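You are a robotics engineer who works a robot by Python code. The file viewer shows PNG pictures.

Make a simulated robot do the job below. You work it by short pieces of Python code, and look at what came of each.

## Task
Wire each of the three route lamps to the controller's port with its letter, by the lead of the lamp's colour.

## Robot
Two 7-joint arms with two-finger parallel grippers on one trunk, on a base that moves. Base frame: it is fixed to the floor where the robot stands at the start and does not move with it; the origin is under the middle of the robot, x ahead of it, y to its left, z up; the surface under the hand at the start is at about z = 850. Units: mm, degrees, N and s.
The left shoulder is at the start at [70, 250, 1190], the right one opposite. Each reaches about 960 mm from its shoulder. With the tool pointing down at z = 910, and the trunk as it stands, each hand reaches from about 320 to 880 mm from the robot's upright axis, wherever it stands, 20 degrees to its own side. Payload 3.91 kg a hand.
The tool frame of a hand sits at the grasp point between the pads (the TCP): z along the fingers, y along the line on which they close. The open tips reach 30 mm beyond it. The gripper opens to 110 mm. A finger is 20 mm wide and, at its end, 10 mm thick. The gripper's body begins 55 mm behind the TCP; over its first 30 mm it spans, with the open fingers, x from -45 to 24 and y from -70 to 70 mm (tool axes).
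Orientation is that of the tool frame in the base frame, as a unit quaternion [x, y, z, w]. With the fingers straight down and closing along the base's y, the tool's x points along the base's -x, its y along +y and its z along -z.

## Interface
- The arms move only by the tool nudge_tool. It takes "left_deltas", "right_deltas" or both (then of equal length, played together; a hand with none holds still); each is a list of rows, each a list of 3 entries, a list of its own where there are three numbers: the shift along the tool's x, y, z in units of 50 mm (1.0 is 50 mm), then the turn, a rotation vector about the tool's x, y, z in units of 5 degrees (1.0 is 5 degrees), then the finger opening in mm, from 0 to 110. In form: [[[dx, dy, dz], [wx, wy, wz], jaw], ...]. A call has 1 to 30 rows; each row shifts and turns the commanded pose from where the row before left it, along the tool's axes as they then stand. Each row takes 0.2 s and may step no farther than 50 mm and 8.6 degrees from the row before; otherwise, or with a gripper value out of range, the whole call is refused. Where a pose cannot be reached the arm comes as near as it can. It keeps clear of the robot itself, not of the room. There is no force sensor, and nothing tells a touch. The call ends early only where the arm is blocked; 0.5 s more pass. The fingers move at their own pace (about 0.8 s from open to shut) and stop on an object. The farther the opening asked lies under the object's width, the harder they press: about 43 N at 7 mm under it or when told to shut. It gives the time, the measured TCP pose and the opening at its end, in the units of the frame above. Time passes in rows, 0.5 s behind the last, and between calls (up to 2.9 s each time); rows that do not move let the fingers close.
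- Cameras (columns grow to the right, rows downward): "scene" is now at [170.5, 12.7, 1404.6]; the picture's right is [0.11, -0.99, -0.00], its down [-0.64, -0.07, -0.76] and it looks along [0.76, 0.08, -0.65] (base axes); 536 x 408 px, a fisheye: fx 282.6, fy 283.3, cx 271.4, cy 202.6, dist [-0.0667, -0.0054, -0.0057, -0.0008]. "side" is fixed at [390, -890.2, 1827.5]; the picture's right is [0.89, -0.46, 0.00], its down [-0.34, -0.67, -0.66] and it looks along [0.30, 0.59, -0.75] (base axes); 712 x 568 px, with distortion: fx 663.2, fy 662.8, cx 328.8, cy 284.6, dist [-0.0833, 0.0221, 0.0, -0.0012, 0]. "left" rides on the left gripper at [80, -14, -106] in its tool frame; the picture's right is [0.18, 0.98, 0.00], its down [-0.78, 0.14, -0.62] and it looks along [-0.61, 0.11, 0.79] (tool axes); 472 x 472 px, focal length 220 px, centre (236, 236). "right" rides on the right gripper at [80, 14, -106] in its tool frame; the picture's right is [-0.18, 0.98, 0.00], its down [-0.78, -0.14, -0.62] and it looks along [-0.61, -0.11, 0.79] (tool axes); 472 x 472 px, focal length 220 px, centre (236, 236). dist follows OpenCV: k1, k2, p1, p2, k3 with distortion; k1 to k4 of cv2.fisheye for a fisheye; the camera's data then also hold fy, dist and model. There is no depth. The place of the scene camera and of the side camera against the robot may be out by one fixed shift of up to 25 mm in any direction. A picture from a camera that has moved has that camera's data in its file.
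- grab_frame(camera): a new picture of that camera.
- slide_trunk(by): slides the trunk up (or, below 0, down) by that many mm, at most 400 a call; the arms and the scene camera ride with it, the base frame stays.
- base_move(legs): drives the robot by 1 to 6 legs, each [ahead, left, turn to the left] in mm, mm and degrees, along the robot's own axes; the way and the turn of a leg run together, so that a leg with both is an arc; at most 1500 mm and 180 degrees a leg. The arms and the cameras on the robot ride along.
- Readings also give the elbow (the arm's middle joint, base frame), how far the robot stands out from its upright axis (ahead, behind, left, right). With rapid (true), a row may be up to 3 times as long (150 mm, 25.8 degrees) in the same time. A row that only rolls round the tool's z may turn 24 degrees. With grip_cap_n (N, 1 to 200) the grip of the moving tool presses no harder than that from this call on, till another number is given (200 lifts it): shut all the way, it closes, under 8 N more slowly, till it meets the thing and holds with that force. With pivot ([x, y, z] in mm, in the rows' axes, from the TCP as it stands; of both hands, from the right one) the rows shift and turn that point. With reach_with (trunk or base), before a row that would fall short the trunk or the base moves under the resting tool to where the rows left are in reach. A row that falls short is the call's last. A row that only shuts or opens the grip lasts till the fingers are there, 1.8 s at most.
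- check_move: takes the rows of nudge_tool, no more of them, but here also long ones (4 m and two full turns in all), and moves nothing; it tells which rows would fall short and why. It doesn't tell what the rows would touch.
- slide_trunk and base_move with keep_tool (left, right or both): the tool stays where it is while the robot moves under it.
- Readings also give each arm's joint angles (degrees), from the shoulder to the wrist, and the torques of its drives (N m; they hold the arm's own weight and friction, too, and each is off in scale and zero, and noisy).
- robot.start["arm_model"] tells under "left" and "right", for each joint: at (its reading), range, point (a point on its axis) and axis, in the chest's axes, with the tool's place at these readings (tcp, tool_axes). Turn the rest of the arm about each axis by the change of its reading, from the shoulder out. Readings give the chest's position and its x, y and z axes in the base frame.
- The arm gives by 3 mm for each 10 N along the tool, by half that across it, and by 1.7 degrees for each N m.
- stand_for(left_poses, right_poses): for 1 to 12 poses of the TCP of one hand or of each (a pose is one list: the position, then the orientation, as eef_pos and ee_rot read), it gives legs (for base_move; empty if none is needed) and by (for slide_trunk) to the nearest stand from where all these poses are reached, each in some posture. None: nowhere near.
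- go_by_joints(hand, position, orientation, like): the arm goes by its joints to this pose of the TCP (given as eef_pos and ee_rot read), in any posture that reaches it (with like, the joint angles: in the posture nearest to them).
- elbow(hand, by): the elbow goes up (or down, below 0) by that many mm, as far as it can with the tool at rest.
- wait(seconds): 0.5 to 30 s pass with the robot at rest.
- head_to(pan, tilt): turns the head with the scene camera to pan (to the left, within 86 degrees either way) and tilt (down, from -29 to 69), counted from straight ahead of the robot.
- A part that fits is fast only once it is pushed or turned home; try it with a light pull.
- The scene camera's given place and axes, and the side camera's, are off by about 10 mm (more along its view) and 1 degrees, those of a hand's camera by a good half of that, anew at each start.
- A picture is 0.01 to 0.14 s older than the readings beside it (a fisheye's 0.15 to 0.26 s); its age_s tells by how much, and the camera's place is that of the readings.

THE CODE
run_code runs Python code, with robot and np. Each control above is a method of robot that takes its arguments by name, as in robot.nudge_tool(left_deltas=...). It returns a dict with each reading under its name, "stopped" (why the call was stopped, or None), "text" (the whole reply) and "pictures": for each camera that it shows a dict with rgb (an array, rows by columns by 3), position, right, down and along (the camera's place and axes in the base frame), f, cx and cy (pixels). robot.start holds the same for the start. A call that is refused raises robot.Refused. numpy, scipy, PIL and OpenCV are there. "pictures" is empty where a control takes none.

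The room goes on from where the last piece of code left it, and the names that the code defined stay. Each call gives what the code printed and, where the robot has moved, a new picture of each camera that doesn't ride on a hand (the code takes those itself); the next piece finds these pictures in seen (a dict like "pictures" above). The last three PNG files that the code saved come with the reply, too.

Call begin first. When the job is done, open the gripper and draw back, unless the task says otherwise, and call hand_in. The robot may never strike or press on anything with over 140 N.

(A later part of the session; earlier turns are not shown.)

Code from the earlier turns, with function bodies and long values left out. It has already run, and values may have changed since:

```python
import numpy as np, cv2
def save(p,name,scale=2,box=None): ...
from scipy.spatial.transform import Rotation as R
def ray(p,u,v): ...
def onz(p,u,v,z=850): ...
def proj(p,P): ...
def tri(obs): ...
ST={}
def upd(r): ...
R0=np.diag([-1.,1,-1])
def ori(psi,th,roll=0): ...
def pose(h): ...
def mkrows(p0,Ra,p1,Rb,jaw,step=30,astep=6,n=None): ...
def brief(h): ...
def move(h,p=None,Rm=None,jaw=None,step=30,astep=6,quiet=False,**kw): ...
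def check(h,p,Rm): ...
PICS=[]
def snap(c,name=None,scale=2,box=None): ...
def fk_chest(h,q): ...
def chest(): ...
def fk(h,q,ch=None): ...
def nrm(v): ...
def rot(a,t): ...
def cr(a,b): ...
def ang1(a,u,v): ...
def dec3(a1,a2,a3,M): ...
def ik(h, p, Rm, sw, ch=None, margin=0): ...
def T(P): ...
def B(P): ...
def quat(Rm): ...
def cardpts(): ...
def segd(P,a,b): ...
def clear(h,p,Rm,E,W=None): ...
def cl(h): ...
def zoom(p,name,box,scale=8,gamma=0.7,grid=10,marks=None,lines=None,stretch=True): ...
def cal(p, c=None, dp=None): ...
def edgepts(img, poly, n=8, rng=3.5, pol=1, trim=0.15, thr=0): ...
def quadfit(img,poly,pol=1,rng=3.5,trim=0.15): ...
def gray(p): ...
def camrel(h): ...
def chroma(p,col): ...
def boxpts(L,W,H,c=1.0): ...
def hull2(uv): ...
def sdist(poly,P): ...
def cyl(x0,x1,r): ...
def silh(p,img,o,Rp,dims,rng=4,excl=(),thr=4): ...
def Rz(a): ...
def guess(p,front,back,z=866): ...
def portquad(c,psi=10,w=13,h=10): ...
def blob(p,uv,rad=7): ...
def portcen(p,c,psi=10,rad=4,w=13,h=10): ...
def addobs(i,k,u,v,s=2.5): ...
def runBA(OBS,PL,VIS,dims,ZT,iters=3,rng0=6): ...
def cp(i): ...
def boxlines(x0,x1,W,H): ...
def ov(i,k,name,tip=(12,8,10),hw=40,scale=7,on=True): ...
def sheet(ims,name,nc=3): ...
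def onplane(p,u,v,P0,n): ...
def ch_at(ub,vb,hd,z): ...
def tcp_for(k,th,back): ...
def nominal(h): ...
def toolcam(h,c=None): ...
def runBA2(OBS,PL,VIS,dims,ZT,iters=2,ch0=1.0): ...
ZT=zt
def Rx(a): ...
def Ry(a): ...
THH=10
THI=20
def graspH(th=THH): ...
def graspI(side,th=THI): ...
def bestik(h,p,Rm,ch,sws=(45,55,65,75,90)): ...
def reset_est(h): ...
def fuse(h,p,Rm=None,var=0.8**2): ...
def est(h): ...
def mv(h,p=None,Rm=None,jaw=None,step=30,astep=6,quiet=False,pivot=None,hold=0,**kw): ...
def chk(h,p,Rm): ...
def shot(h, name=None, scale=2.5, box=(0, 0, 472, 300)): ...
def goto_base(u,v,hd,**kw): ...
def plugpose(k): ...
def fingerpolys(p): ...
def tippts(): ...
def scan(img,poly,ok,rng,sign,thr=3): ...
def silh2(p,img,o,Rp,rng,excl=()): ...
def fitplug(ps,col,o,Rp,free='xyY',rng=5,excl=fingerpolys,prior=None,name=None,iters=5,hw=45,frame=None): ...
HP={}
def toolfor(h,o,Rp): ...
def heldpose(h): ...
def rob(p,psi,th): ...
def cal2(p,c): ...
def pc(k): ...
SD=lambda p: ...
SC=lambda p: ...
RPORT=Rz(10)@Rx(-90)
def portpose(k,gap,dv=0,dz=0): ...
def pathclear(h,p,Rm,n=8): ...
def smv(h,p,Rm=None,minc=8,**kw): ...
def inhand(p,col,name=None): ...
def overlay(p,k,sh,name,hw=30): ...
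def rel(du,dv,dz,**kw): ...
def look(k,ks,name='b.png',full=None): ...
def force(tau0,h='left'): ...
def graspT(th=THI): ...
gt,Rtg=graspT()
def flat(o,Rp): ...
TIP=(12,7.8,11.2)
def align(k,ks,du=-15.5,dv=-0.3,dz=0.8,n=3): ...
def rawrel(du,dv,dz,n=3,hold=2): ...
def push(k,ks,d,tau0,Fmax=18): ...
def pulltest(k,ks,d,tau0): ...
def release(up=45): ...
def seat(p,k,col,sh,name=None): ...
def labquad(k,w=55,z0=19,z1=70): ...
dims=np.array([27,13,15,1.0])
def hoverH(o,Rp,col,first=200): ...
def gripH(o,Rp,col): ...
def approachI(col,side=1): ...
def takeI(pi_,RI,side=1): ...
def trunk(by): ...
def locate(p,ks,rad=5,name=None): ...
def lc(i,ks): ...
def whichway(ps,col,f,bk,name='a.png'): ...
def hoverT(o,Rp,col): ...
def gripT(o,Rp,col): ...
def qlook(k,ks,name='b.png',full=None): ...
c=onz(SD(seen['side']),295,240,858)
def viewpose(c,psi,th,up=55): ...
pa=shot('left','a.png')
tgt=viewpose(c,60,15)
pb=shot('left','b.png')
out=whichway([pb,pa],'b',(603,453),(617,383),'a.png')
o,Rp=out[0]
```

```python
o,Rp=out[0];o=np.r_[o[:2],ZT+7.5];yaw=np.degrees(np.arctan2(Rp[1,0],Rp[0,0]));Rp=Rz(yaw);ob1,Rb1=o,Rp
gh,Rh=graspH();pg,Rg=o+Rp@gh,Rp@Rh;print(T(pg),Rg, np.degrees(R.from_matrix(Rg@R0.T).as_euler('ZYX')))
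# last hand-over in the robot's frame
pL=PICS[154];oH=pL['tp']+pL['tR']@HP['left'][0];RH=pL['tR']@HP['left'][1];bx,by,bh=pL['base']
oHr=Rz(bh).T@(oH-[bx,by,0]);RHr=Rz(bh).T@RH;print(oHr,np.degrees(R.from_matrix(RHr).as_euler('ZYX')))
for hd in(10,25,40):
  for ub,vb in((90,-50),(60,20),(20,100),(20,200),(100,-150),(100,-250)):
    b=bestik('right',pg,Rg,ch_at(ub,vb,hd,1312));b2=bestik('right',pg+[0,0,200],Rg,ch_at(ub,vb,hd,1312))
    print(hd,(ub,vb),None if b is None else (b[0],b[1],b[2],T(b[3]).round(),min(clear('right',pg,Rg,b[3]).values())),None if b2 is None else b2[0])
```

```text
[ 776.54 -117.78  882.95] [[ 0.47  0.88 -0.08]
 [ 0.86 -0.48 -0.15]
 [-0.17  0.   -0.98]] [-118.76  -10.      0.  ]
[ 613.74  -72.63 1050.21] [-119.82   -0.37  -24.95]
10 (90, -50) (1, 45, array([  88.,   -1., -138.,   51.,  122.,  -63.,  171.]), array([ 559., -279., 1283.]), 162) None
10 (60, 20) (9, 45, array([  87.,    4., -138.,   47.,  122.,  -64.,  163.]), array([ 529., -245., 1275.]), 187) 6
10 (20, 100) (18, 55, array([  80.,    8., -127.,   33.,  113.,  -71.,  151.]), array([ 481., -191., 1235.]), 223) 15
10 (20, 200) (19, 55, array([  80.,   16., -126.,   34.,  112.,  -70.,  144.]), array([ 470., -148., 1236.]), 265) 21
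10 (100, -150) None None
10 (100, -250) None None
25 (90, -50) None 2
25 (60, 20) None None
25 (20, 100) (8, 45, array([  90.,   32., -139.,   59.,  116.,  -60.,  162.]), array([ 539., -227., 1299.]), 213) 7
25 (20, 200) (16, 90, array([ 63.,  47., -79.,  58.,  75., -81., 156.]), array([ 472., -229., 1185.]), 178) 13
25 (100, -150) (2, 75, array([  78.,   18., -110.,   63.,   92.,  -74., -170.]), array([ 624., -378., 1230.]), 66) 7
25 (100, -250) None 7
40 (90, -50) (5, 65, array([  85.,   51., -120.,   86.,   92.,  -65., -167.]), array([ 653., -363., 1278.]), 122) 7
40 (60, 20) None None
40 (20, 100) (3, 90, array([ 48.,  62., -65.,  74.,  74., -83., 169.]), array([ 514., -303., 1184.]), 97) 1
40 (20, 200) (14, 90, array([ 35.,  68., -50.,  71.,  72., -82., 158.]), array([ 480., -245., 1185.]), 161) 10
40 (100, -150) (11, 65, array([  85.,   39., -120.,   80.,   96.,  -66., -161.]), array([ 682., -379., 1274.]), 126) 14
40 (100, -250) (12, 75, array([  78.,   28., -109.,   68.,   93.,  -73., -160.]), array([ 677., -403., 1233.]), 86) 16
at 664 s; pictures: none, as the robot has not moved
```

```python
print(THH,THI)
from scipy.spatial import cKDTree
def graspH2(th=THH):
    Rm=ori(0,-th);c=np.array([1.5,0,-2.8])
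    return c-Rm@np.array([10,0,30.]),Rm
def boxs(x0,x1,y0,y1,z0,z1,s=4):
    g=np.stack(np.meshgrid(*[np.linspace(a,b,max(2,int((b-a)/s)+1)) for a,b in((x0,x1),(y0,y1),(z0,z1))]),-1).reshape(-1,3);return g
def gmodel(h,w):
    sy=14 if h=='right' else -14
    f=[boxs(-10,10,a,b,-55,30,2) for a,b in((w/2,w/2+10),(-w/2-10,-w/2))]+[boxs(-12,12,a,b,-55,0,3) for a,b in((w/2,w/2+18),(-w/2-18,-w/2))]
    rest=[boxs(-45,24,-70,70,-85,-55,5),boxs(-55,45,-70,70,-125,-85,8),boxs(-75,55,-55,55,-240,-125,10),boxs(55,110,sy-25,sy+25,-140,-85,6)]
    return np.vstack(f),np.vstack(rest)
def hh(gH,side,wl=34):
    (gh,Rh),(gi,Ri)=gH,graspI(side)
    A=[q@Rh.T+gh for q in gmodel('right',7.8)];Bq=[q@Ri.T+gi for q in gmodel('left',wl)]
    return [[round(cKDTree(a).query(b)[0].min(),1) for b in Bq] for a in A]
print('old',hh(graspH(),1),'new',hh(graspH2(),-1))
gh,Rh=graspH2();gi,Ri=graspI(-1);pg,Rg=ob1+Rb1@gh,Rb1@Rh
for ub,vb,hd in((100,-370,-5),(100,-250,10),(100,-150,10),(90,-50,10),(100,-200,25),(100,-100,0),(80,0,10)):
    ch=ch_at(ub,vb,hd,1312);b=bestik('right',pg,Rg,ch);b2=bestik('right',pg+[0,0,200],Rg,ch)
    print((ub,vb,hd),None if b is None else (b[0],b[1],b[2],T(b[3]).round(),min(clear('right',pg,Rg,b[3]).values())),None if b2 is None else b2[0])
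    res=[]
    for pos in((700,-180,1060),(700,-120,1060),(720,-220,1080)):
        for ps in(0,15,30,45):
            for ro in(15,25,35):
                Rq=Rz(ps)@Rx(ro);oq=B(pos)
                r_=bestik('right',oq+Rq@gh,Rq@Rh,ch,(55,75,90));l_=bestik('left',oq+Rq@gi,Rq@Ri,ch,(55,75,90))
                if r_ and l_: res.append((min(r_[0],l_[0]),pos,ps,ro,r_[0],l_[0],min(clear('right',oq+Rq@gh,Rq@Rh,r_[3]).values()),l_[2].tolist()))
    for x in sorted(res,key=lambda x:-x[0])[:2]: print('    ',x)
```

```text
10 20
old [[np.float64(9.1), np.float64(63.7)], [np.float64(50.3), np.float64(20.1)]] new [[np.float64(9.1), np.float64(63.7)], [np.float64(50.7), np.float64(22.3)]]
(100, -370, -5) None None
     (10, (720, -220, 1080), 0, 35, 10, 30, 102, [37.0, 79.0, -50.0, 114.0, 120.0, -37.0, 23.0])
     (6, (700, -180, 1060), 0, 35, 6, 30, 87, [3.0, 80.0, -18.0, 114.0, 122.0, -40.0, 16.0])
(100, -250, 10) None 6
     (29, (700, -120, 1060), 0, 35, 37, 29, 80, [71.0, 57.0, -86.0, 106.0, 118.0, -34.0, 25.0])
     (27, (700, -120, 1060), 0, 25, 32, 27, 90, [66.0, 57.0, -85.0, 104.0, 137.0, -32.0, 8.0])
(100, -150, 10) (17, 90, array([ 72.,  -6., -98.,  39.,  83., -82.,  -4.]), array([ 545., -338., 1186.]), 59) 23
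     (32, (720, -220, 1080), 30, 35, 33, 32, 97, [80.0, 27.0, -97.0, 111.0, 28.0, -44.0, 140.0])
     (28, (700, -180, 1060), 30, 35, 37, 28, 84, [77.0, 34.0, -98.0, 116.0, 24.0, -43.0, 141.0])
(90, -50, 10) (30, 90, array([ 72.,   7., -96.,  51.,  80., -82.,  -5.]), array([ 539., -331., 1186.]), 66) 32
     (29, (700, -120, 1060), 30, 35, 35, 29, 89, [78.0, 27.0, -98.0, 111.0, 24.0, -44.0, 143.0])
     (28, (720, -220, 1080), 30, 35, 28, 28, 139, [81.0, 13.0, -98.0, 100.0, 28.0, -46.0, 144.0])
(100, -200, 25) (34, 75, array([  78.,   11., -110.,   56.,   95.,  -75.,   10.]), array([ 621., -379., 1225.]), 60) 31
     (30, (720, -220, 1080), 30, 35, 39, 30, 89, [81.0, 16.0, -97.0, 102.0, 38.0, -35.0, 127.0])
     (28, (700, -180, 1060), 30, 35, 43, 28, 79, [79.0, 22.0, -99.0, 107.0, 35.0, -33.0, 127.0])
(100, -100, 0) (4, 90, array([  71.,  -19., -100.,   23.,   83.,  -81.,  -16.]), array([ 496., -274., 1186.]), 129) 14
     (29, (720, -220, 1080), 15, 35, 38, 29, 102, [79.0, 37.0, -95.0, 112.0, 38.0, -34.0, 125.0])
     (27, (700, -180, 1060), 15, 35, 42, 27, 87, [75.0, 43.0, -95.0, 117.0, 34.0, -33.0, 125.0])
(80, 0, 10) (34, 75, array([  78.,   11., -110.,   52.,   92.,  -75.,   -8.]), array([ 536., -307., 1223.]), 106) 31
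     (28, (700, -120, 1060), 30, 35, 32, 28, 98, [79.0, 20.0, -99.0, 105.0, 24.0, -45.0, 144.0])
     (28, (720, -220, 1080), 30, 35, 29, 28, 137, [81.0, 5.0, -98.0, 92.0, 30.0, -46.0, 143.0])
at 664 s; pictures: none, as the robot has not moved
```

```python
p,Rm=est('left');smv('left',p+B([-60,20,220]),Rm,jaw=40)
tgt=rob([560,420,1180],10,25)
print(chk('left',*tgt));smv('left',*tgt)
goto_base(80,-20,12)
print(T(pose('left')[0]),T(pose('right')[0]))
graspH_old=graspH;graspH=graspH2
r_=hoverH(ob1,Rb1,'b')
print(T(r_[0]),np.degrees(R.from_matrix(r_[1]).as_euler('ZYX')))
```

```text
path clearance (fore,wrist,elb,cam,body) [256 254 490 210 284] sw 90
left t 665.7 T [ 697.8 -124.6 1163.1] err [-0.3 -1.   0. ] [-0.1  0.1 -0. ] w 39.8 q [  82   68  -76  118   77 -104  113] clr [325, 297, 569, 238, 300]
check left every row is in reach
True
   path clearance (fore,wrist,elb,cam,body) [325 297 541 238 295] sw 95
left t 668.0 T [ 750.3 -107.3 1179.7] err [ 0.8 -1.3 -0.3] [-0.   0.1 -0. ] w 39.8 q [ 82  75 -75 117  72 -82  52] clr [377, 345, 609, 327, 305]
base [ 79.6  -17.89] 11.8 stopped None chest z 1315.6
[ 627.53  419.2  1181.3 ] [ 520.32 -332.2  1298.7 ]
(35, 75, array([  78.,   12., -110.,   53.,   92.,  -75.,   -6.]), array([ 592., -216., 1225.]))
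check right every row is in reach
   path clearance (fore,wrist,elb,cam,body) [ 71 224  49 218 131] sw 100
right t 675.3 T [ 779.5 -120.5 1081.9] err [ 3.4 -2.2 -1. ] [0.1 0.1 0.1] w 23.8 q [ 86  20 -90  69  87 -97  -1] clr [143, 354, 121, 302, 356]
   path clearance (fore,wrist,elb,cam,body) [ 83 351  61 294 356] sw 90
right t 677.3 T [ 774.5 -115.7  941.9] err [-2.4  1.6 -1. ] [0.1 0.1 0.1] w 23.8 q [ 75  17 -94  62  80 -86  -3] clr [96, 360, 74, 301, 380]
pic 193 right
fit xyY [ 1.33  1.64 -0.36] sd [0.17 0.18 0.64] n [(51, 0)] rms 0.22
[ 767.77 -129.31  857.94] [60.88  0.    0.  ]
at 677 s; pictures: scene, side, a.png
```

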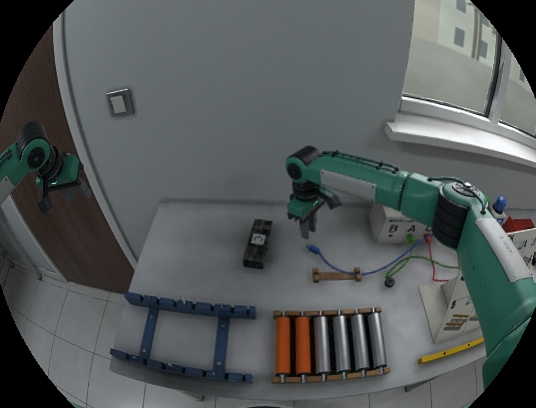

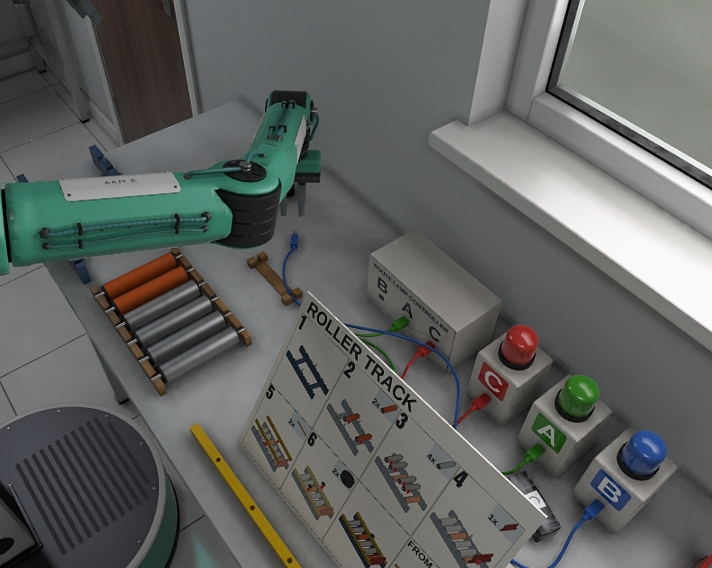

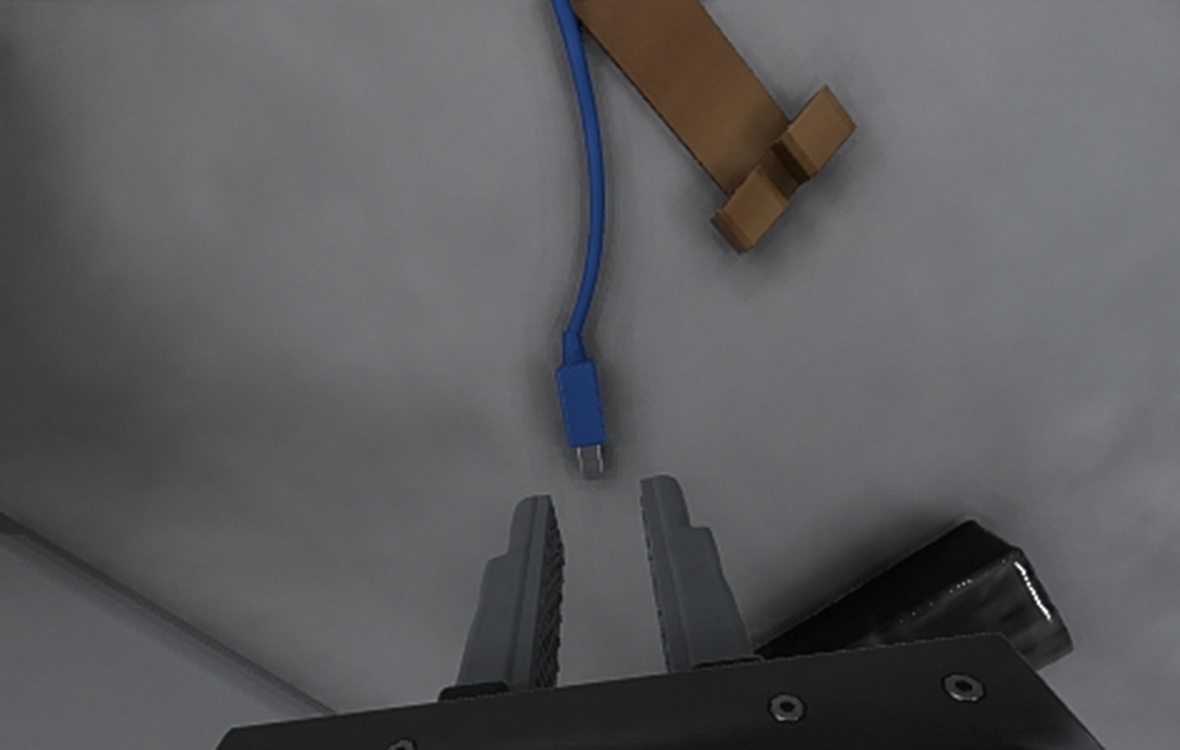

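```python
o,Rp=r_;gh,Rh=graspH();pg,Rg=o+Rp@gh,Rp@Rh
smv('right',pg+[0,0,15],Rg,step=12,hold=2)
a=shot('right');o,Rp=fitplug([a],'b',o,Rp,name='b.png',hw=35)
gripH(o,Rp,'b')
a=shot('right','a.png');oh,Rhp=heldpose('right')
o2,R2=fitplug([a],'b',oh,Rhp,free='xyzP',prior=[1.5,1,1,3],frame=Rhp,name='c.png',hw=35)
```

```text
path clearance (fore,wrist,elb,cam,body) [ 85 359  63 301 380] sw 90
right t 678.5 T [ 779.5 -116.5  897.3] err [ 1.3  0.2 -0.6] [-0.2 -0.   0.1] w 23.8 q [ 72  14 -94  56  78 -84  -5] clr [93, 370, 71, 314, 393]
pic 194 right
fit xyY [-1.93 -0.51 -0.05] sd [0.13 0.13 0.46] n [(64, 0)] rms 0.35
   path clearance (fore,wrist,elb,cam,body) [ 88 369  66 313 392] sw 90
right t 680.0 T [ 777.1 -117.4  884.7] err [ 1.  -0.6  1.5] [-0.3 -0.2  0.3] w 23.8 q [ 71  14 -94  55  78 -83  -5] clr [94, 370, 72, 315, 394]
pic 195 right
fit xyY [ 0.19 -0.3  -0.18] sd [0.11 0.12 0.4 ] n [(71, 0)] rms 0.33
plug in grasp frame [-0.17 -0.31  0.  ]
right t 681.2 T [ 777.1 -117.8  884.7] err [ 0.8 -1.   0.9] [-0.1  0.2 -0.3] w 6.9 q [ 71  14 -94  55  78 -83  -5] clr [90, 370, 68, 315, 394]
right t 682.4 T [ 774.9 -117.7  923.9] err [-1.1 -1.2  1. ] [-0.1  0.  -0.2] w 6.9 q [ 74  16 -94  60  80 -85  -3] clr [90, 362, 68, 304, 382]
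pic 196 right
fit xyzP [-0.07  0.26  0.15 -2.63] sd [0.22 0.07 0.8  1.6 ] n [(60, 0)] rms 0.22
at 682 s; pictures: scene, side, b.png, a.png, c.png
```

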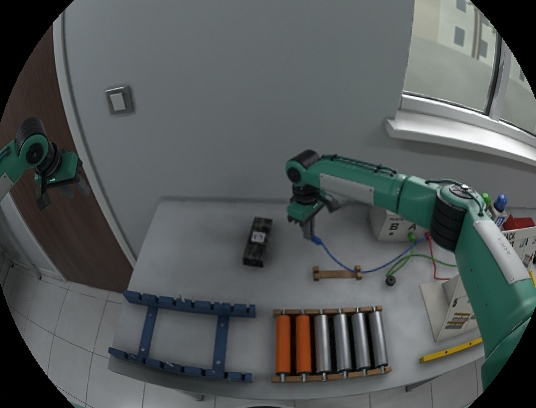

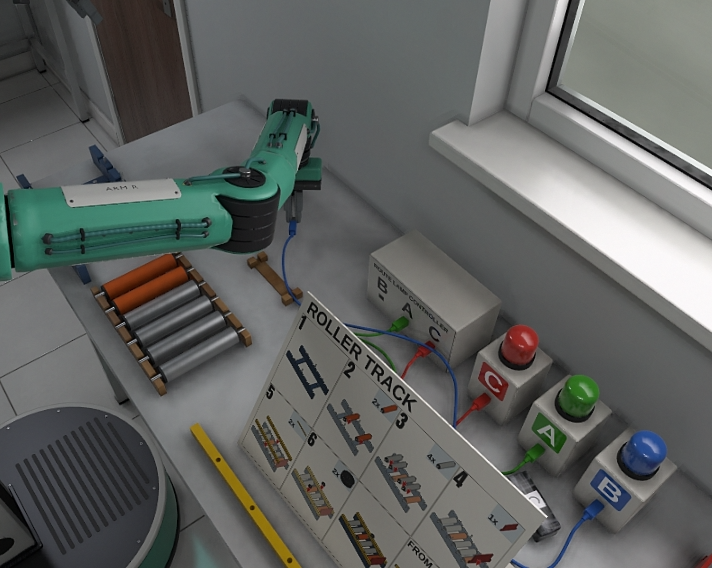

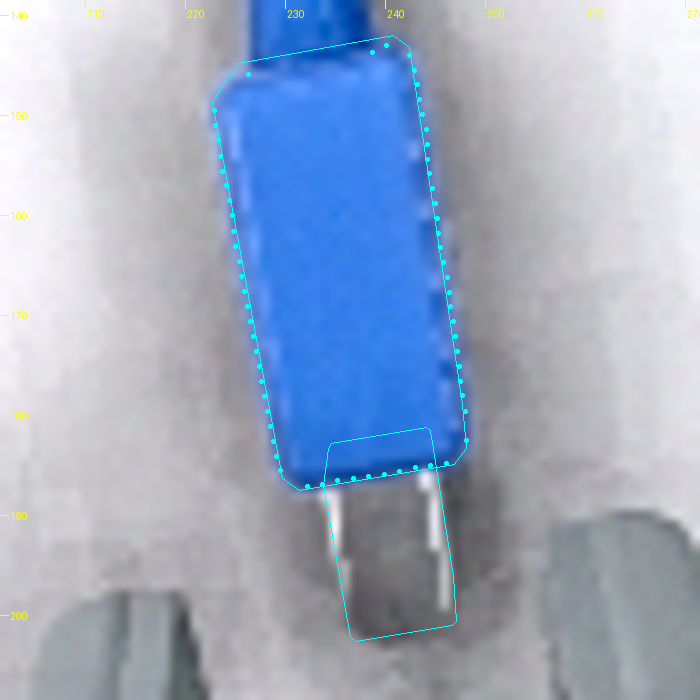

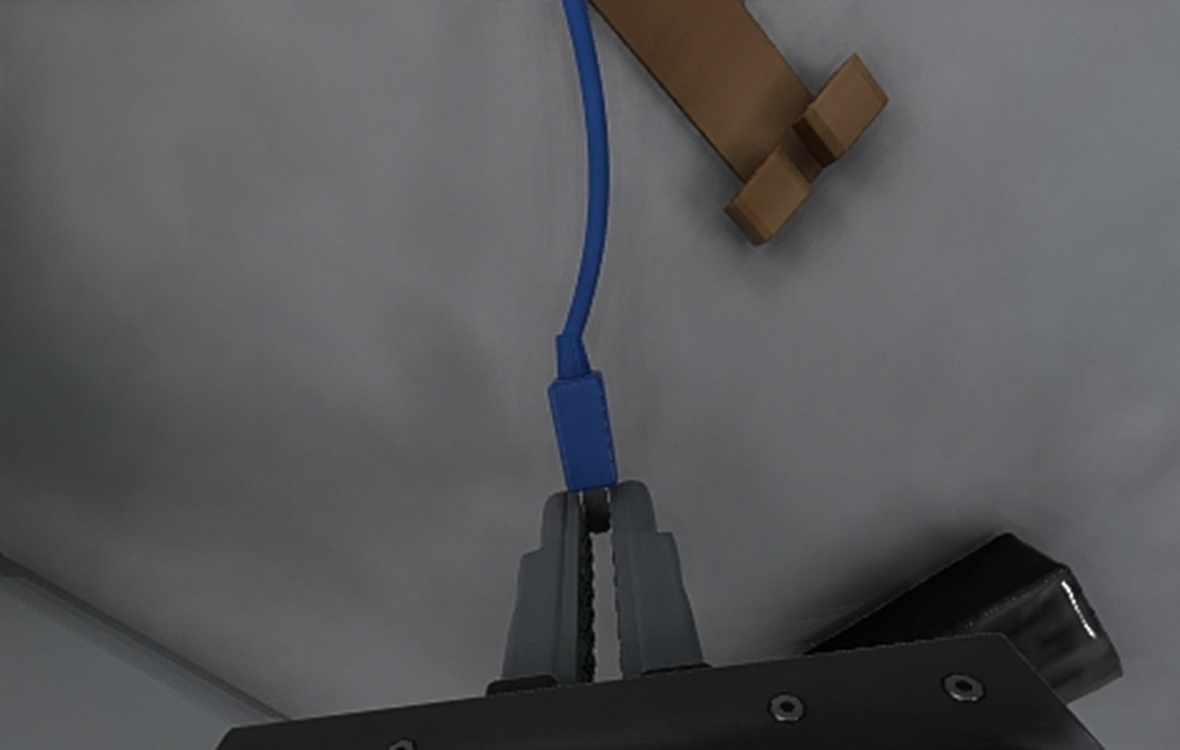

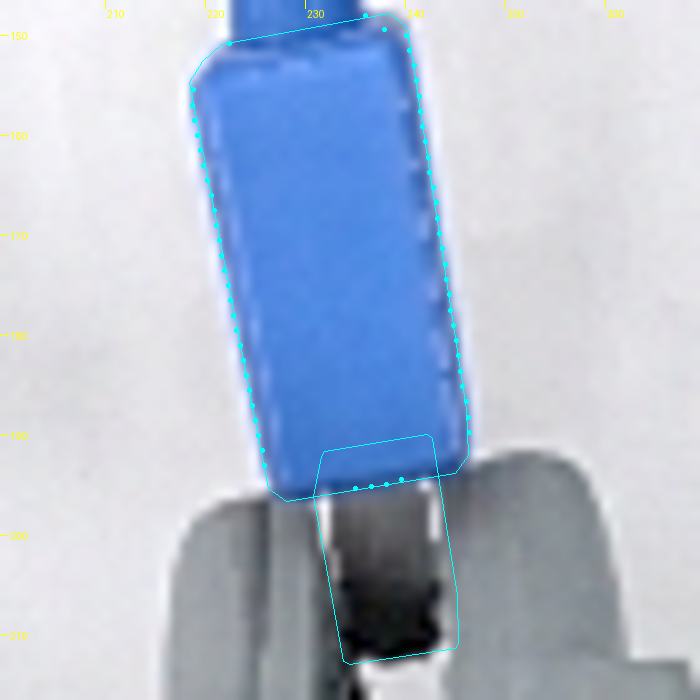

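```python
oh,Rhp=heldpose('right')
smv('right',*toolfor('right',B([740,-170,1020]),Rhp),step=12)
tg=toolfor('right',B([720,-190,1085]),Rz(30)@Rx(35))
if chk('right',*tg): smv('right',*tg,step=12,astep=5,hold=1)
gi,Ri=graspI(-1);oh,Rhp=heldpose('right');pi_,RI=oh+Rhp@gi,Rhp@Ri
pre=(pi_-RI[:,2]*170,RI);print(T(pre[0]),ST['left_joint angles'],bestik('left',*pre,chest()))
print(chk('left',*pre))
a=shot('right','a.png')
```

```text
path clearance (fore,wrist,elb,cam,body) [ 66 305  44 251 316] sw 90
right t 685.6 T [ 749.6 -159.  1042. ] err [-0.6 -2.  -3. ] [-0.1  0.1 -0.1] w 6.9 q [ 82  27 -90  77  84 -95   2] clr [104, 303, 84, 249, 314]
check right every row is in reach
   path clearance (fore,wrist,elb,cam,body) [ 74 240  52 201 237] sw 90
right t 688.6 T [ 740.4 -197.8 1104.4] err [-0.1  0.  -1.1] [ 0.  -0.   0.1] w 6.9 q [ 76  38 -74  72 114 -94  14] clr [79, 240, 84, 200, 237]
[ 592.15  -79.29 1188.09] [80.0, 75.1, -72.5, 117.2, 71.7, -82.5, 51.8] (19, 90, array([ 88.,  26., -92., 125.,  35., -57., 144.]), array([ 428.,  487., 1301.]))
check left every row is in reach
True
pic 197 right
at 689 s; pictures: scene, side, a.png
```

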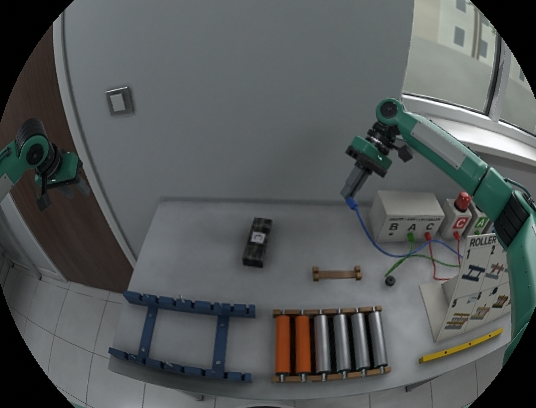

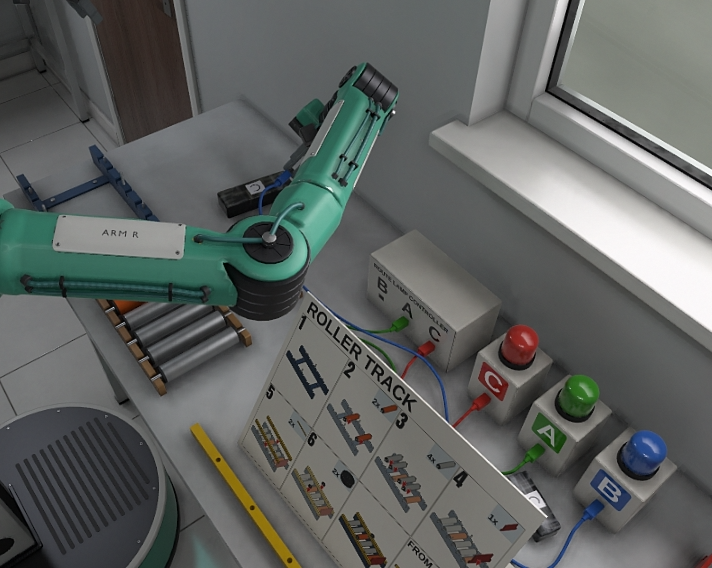

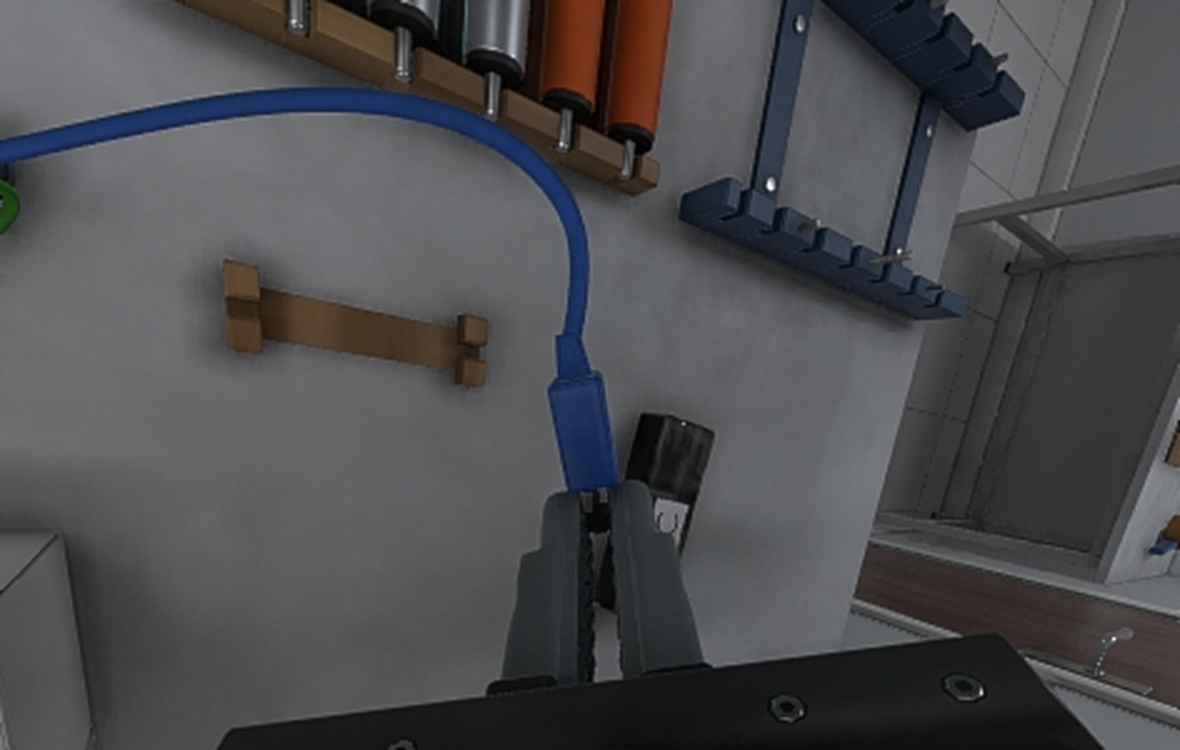

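```python
smv('left',*pre,jaw=40,hold=1)
smv('left',pi_-RI[:,2]*80,RI,step=20,hold=1)
snap('scene','c.png',2)
shot('left','a.png');
```

```text
path clearance (fore,wrist,elb,cam,body) [470 395 779 376 312] sw 95
left t 695.5 T [ 590.1  -79.2 1187.7] err [-2.  -0.2 -0.4] [-0.1  0.4  0.1] w 39.8 q [ 68  24 -72 126  35 -70 127] clr [471, 395, 771, 377, 312]
   path clearance (fore,wrist,elb,cam,body) [397 329 705 301 257] sw 110
left t 697.9 T [ 645.2 -134.7 1139.5] err [ 0.6 -0.8 -0.1] [ 0.  -0.   0.1] w 39.8 q [ 65  16 -76 111  30 -62 123] clr [396, 328, 719, 300, 257]
pic 198 scene
pic 199 left
at 698 s; pictures: scene, side, c.png, a.png
```

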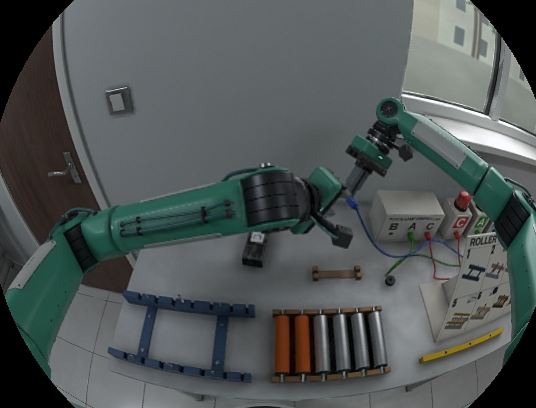

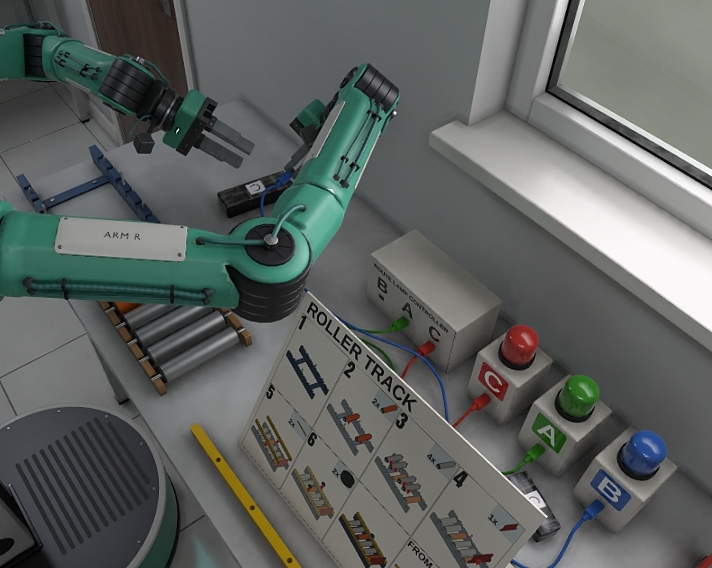

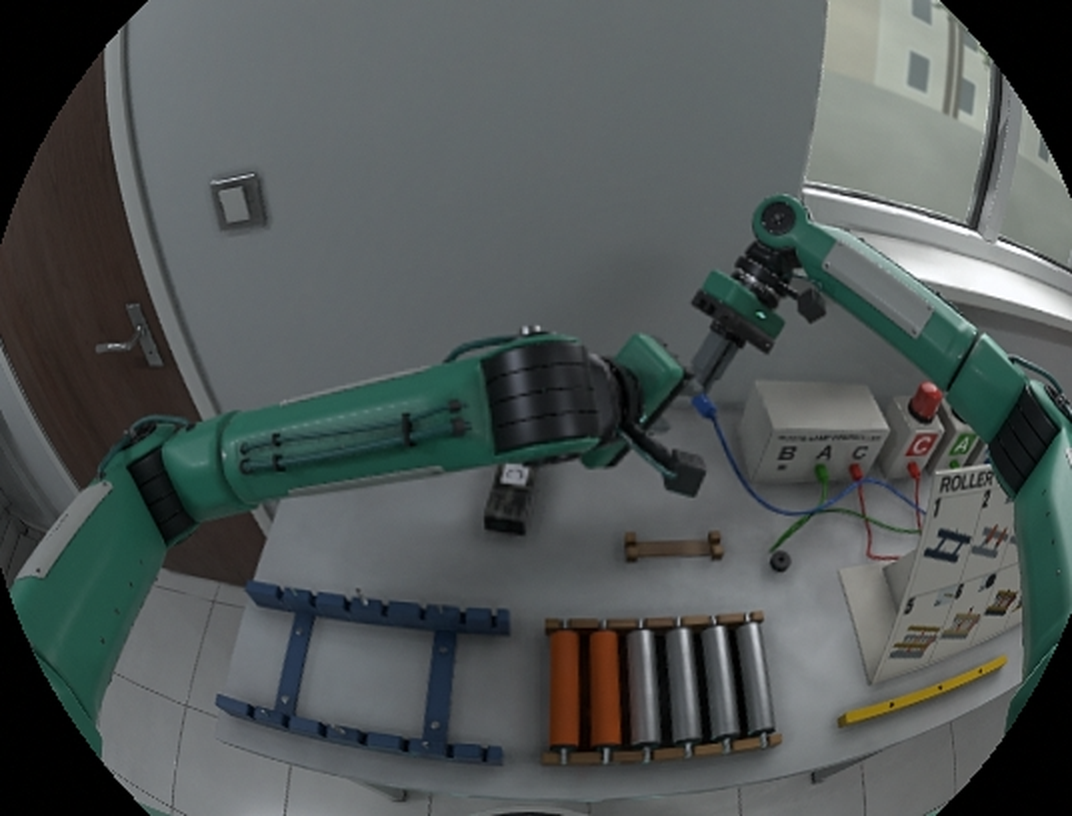

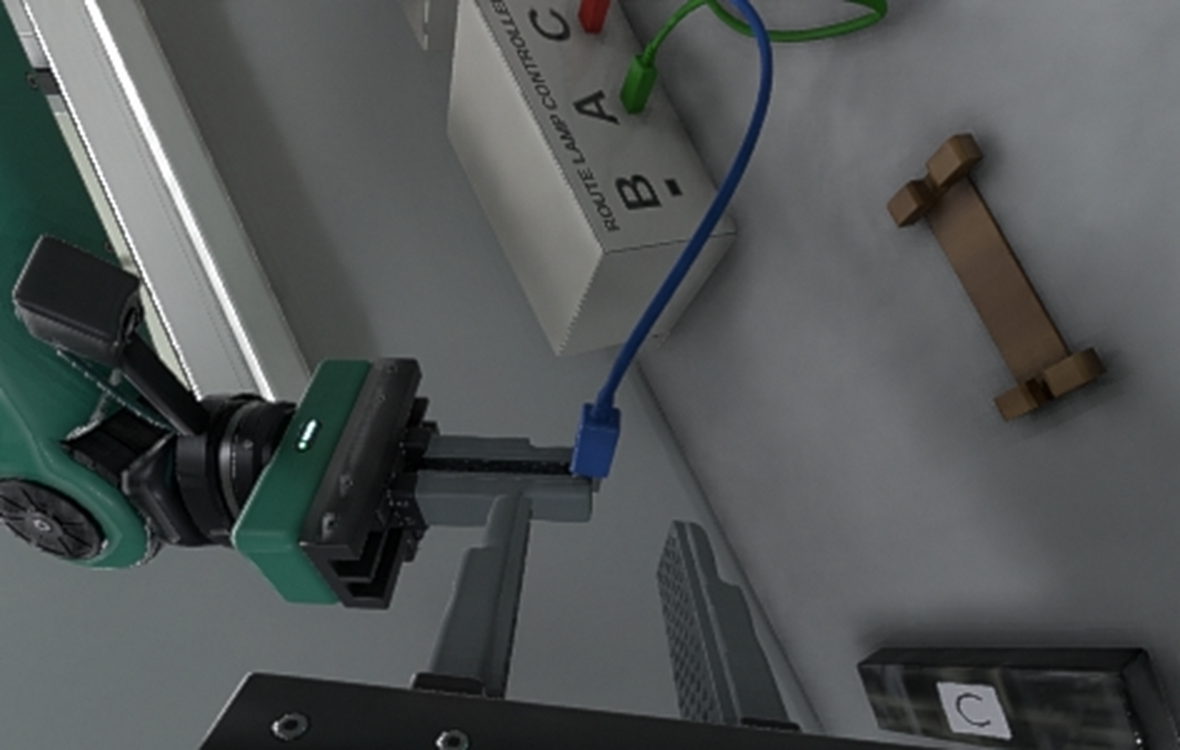

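```python
pi_,RI=approachI('b',-1)
print(T(pi_)-T(est('left')[0]))
b_=shot('right','c.png')
```

```text
path clearance (fore,wrist,elb,cam,body) [357 295 667 261 236] sw 115
left t 699.2 T [ 676.3 -165.1 1111.1] err [ 1.2  0.5 -0.5] [ 0.1 -0.1 -0. ] w 39.8 q [ 64  12 -77 102  29 -57 122] clr [358, 296, 689, 262, 236]
pic 200 left
fit xyzP [-1.98 -0.38  0.53 -0.82] sd [0.85 0.71 0.17 0.53] n [(54, 0)] rms 0.18
left t 700.8 T [ 691.1 -183.9 1095.3] err [ 1.4 -0.2 -1.1] [ 0.   0.3 -0.1] w 33.8 q [ 64   9 -78  97  28 -54 120] clr [336, 278, 670, 241, 226]
pic 201 left
fit xyzP [-0.23 -0.32 -0.08  0.65] sd [0.63 0.43 0.14 0.46] n [(57, 0)] rms 0.28
[-0.56 -0.38  0.39]
pic 202 right
at 701 s; pictures: scene, side, a.png, b.png, c.png
```

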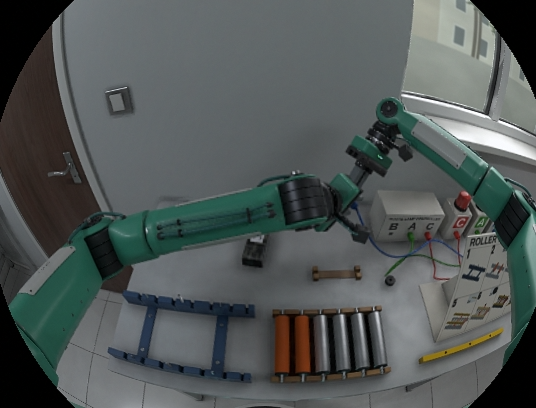

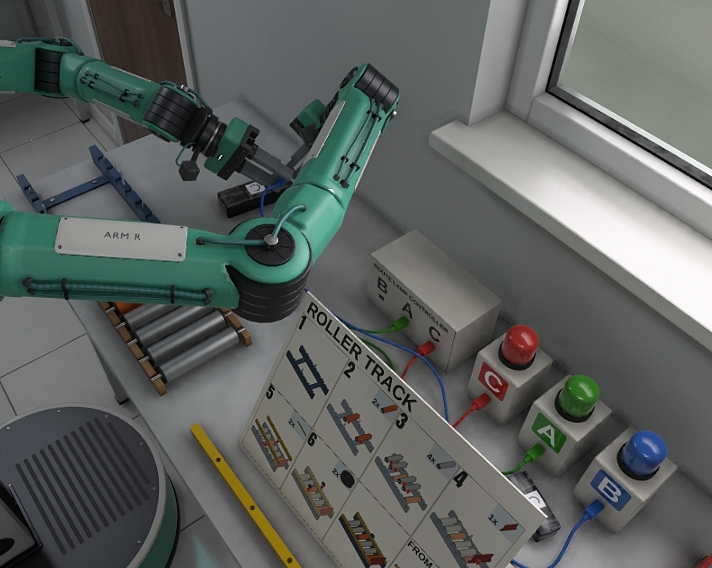

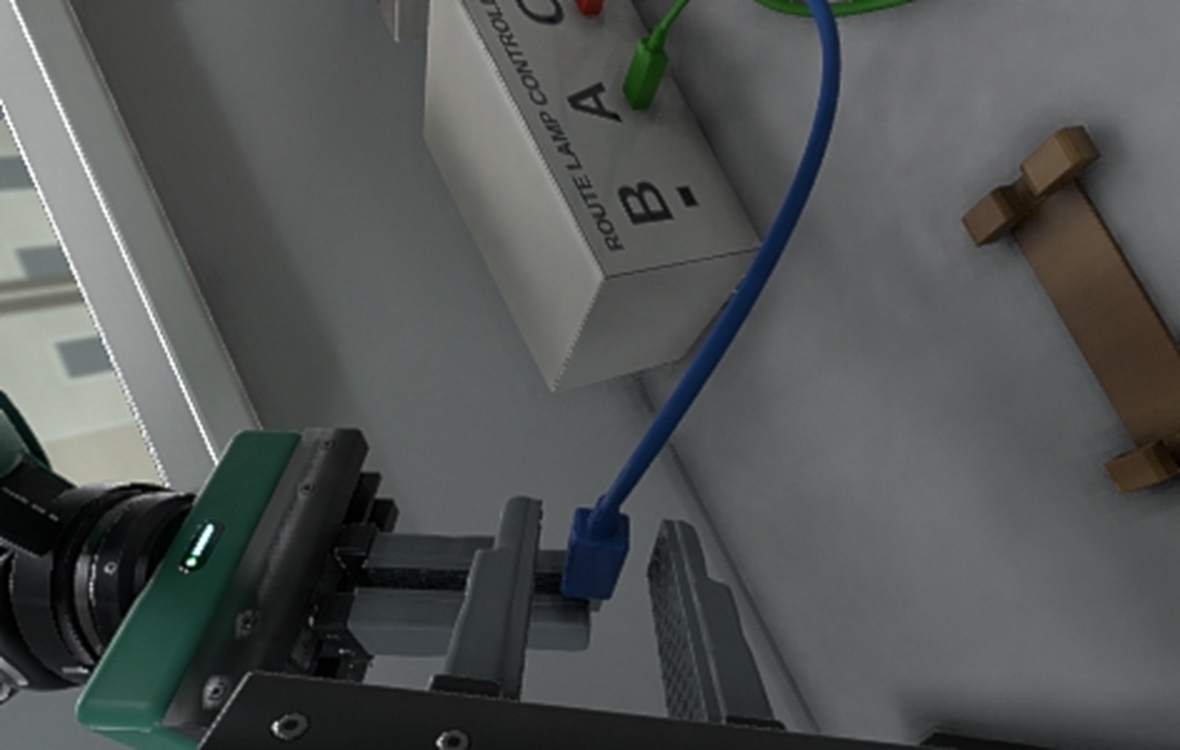

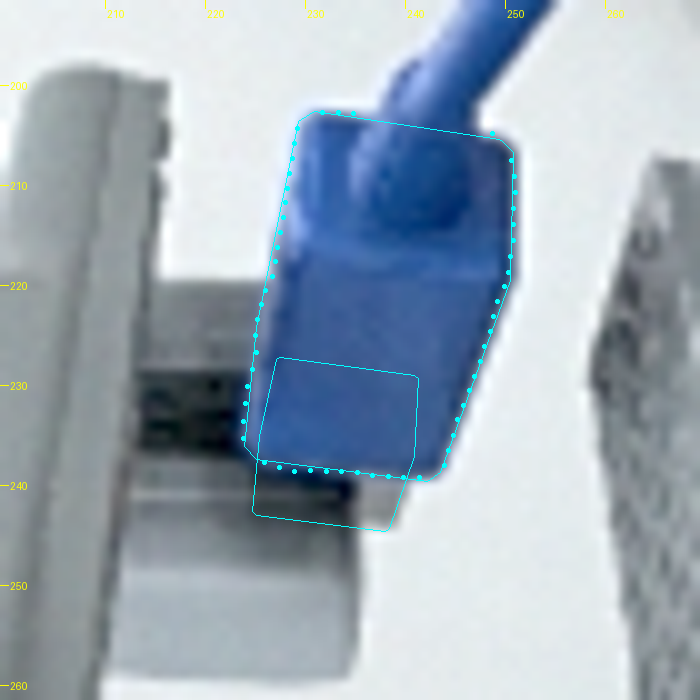

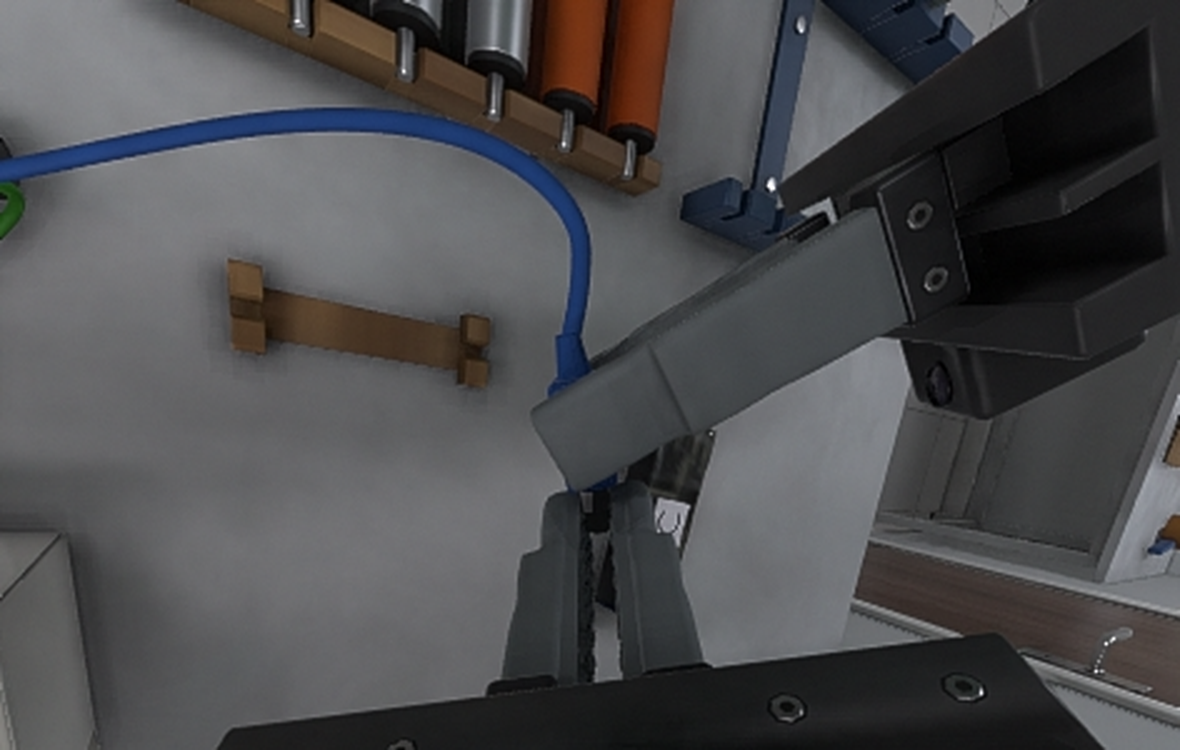

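```python
takeI(pi_,RI,-1)
gi,Ri=graspI(1)
HP['left']=(np.array([-16.9,0.0,28.4]),Ri.T)
p=shot('left','a.png')
o_,R_=inhand(p,'b','b.png');print(o_,np.degrees(R.from_matrix(R_@Ri).as_rotvec()))
```

```text
left t 702.1 T [ 689.4 -183.5 1096.4] err [-0.3  0.3  0.1] [ 0.2 -0.2 -0. ] w 33.8 q [ 64   9 -78  98  27 -54 120] clr [337, 278, 670, 242, 225]
left t 703.1 T [ 689.7 -183.6 1096.3] err [ 0.1  0.3 -0. ] [ 0. -0.  0.] w 14.6 q [ 64   9 -78  98  28 -54 120] clr [337, 278, 668, 241, 225]
right t 704.6 T [ 740.1 -198.8 1106.3] err [-0.1 -0.7  1.1] [0.1 0.  0. ] w 30.0 q [ 76  38 -74  72 114 -94  14] clr [78, 239, 81, 200, 236]
   path clearance (fore,wrist,elb,cam,body) [ 52 240  54 200 237] sw 100
right t 705.7 T [ 777.2 -207.8 1139.7] err [-0.9  0.7  2. ] [ 0.3 -0.2  0. ] w 30.0 q [  80   33  -73   62  114 -100   10] clr [97, 269, 85, 229, 261]
   path clearance (fore,wrist,elb,cam,body) [ 67 269  51 229 236] sw 105
right t 707.7 T [ 759.6 -268.  1309.5] err [1.7 0.7 1.3] [ 0.1 -0.2  0. ] w 30.0 q [  95   38  -74   61  123 -112   15] clr [195, 320, 174, 310, 244]
   path clearance (fore,wrist,elb,cam,body) [157 248 135 265 147] sw 105
right t 710.1 T [ 517.2 -336.  1299.7] err [-2.1 -2.2 -0.3] [-0.  -0.2 -0.1] w 30.0 q [ 98  76 -68 131 102 -99  37] clr [303, 253, 298, 284, 153]
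pic 203 left
fit xyzQ [-0.59  0.64  0.13 -0.64] sd [0.83 0.53 0.2  1.07] n [(33, 0)] rms 0.23
[-16.12   0.13  28.8 ] [-0.   -0.64  0.  ]
at 710 s; pictures: scene, side, a.png, b.png
```

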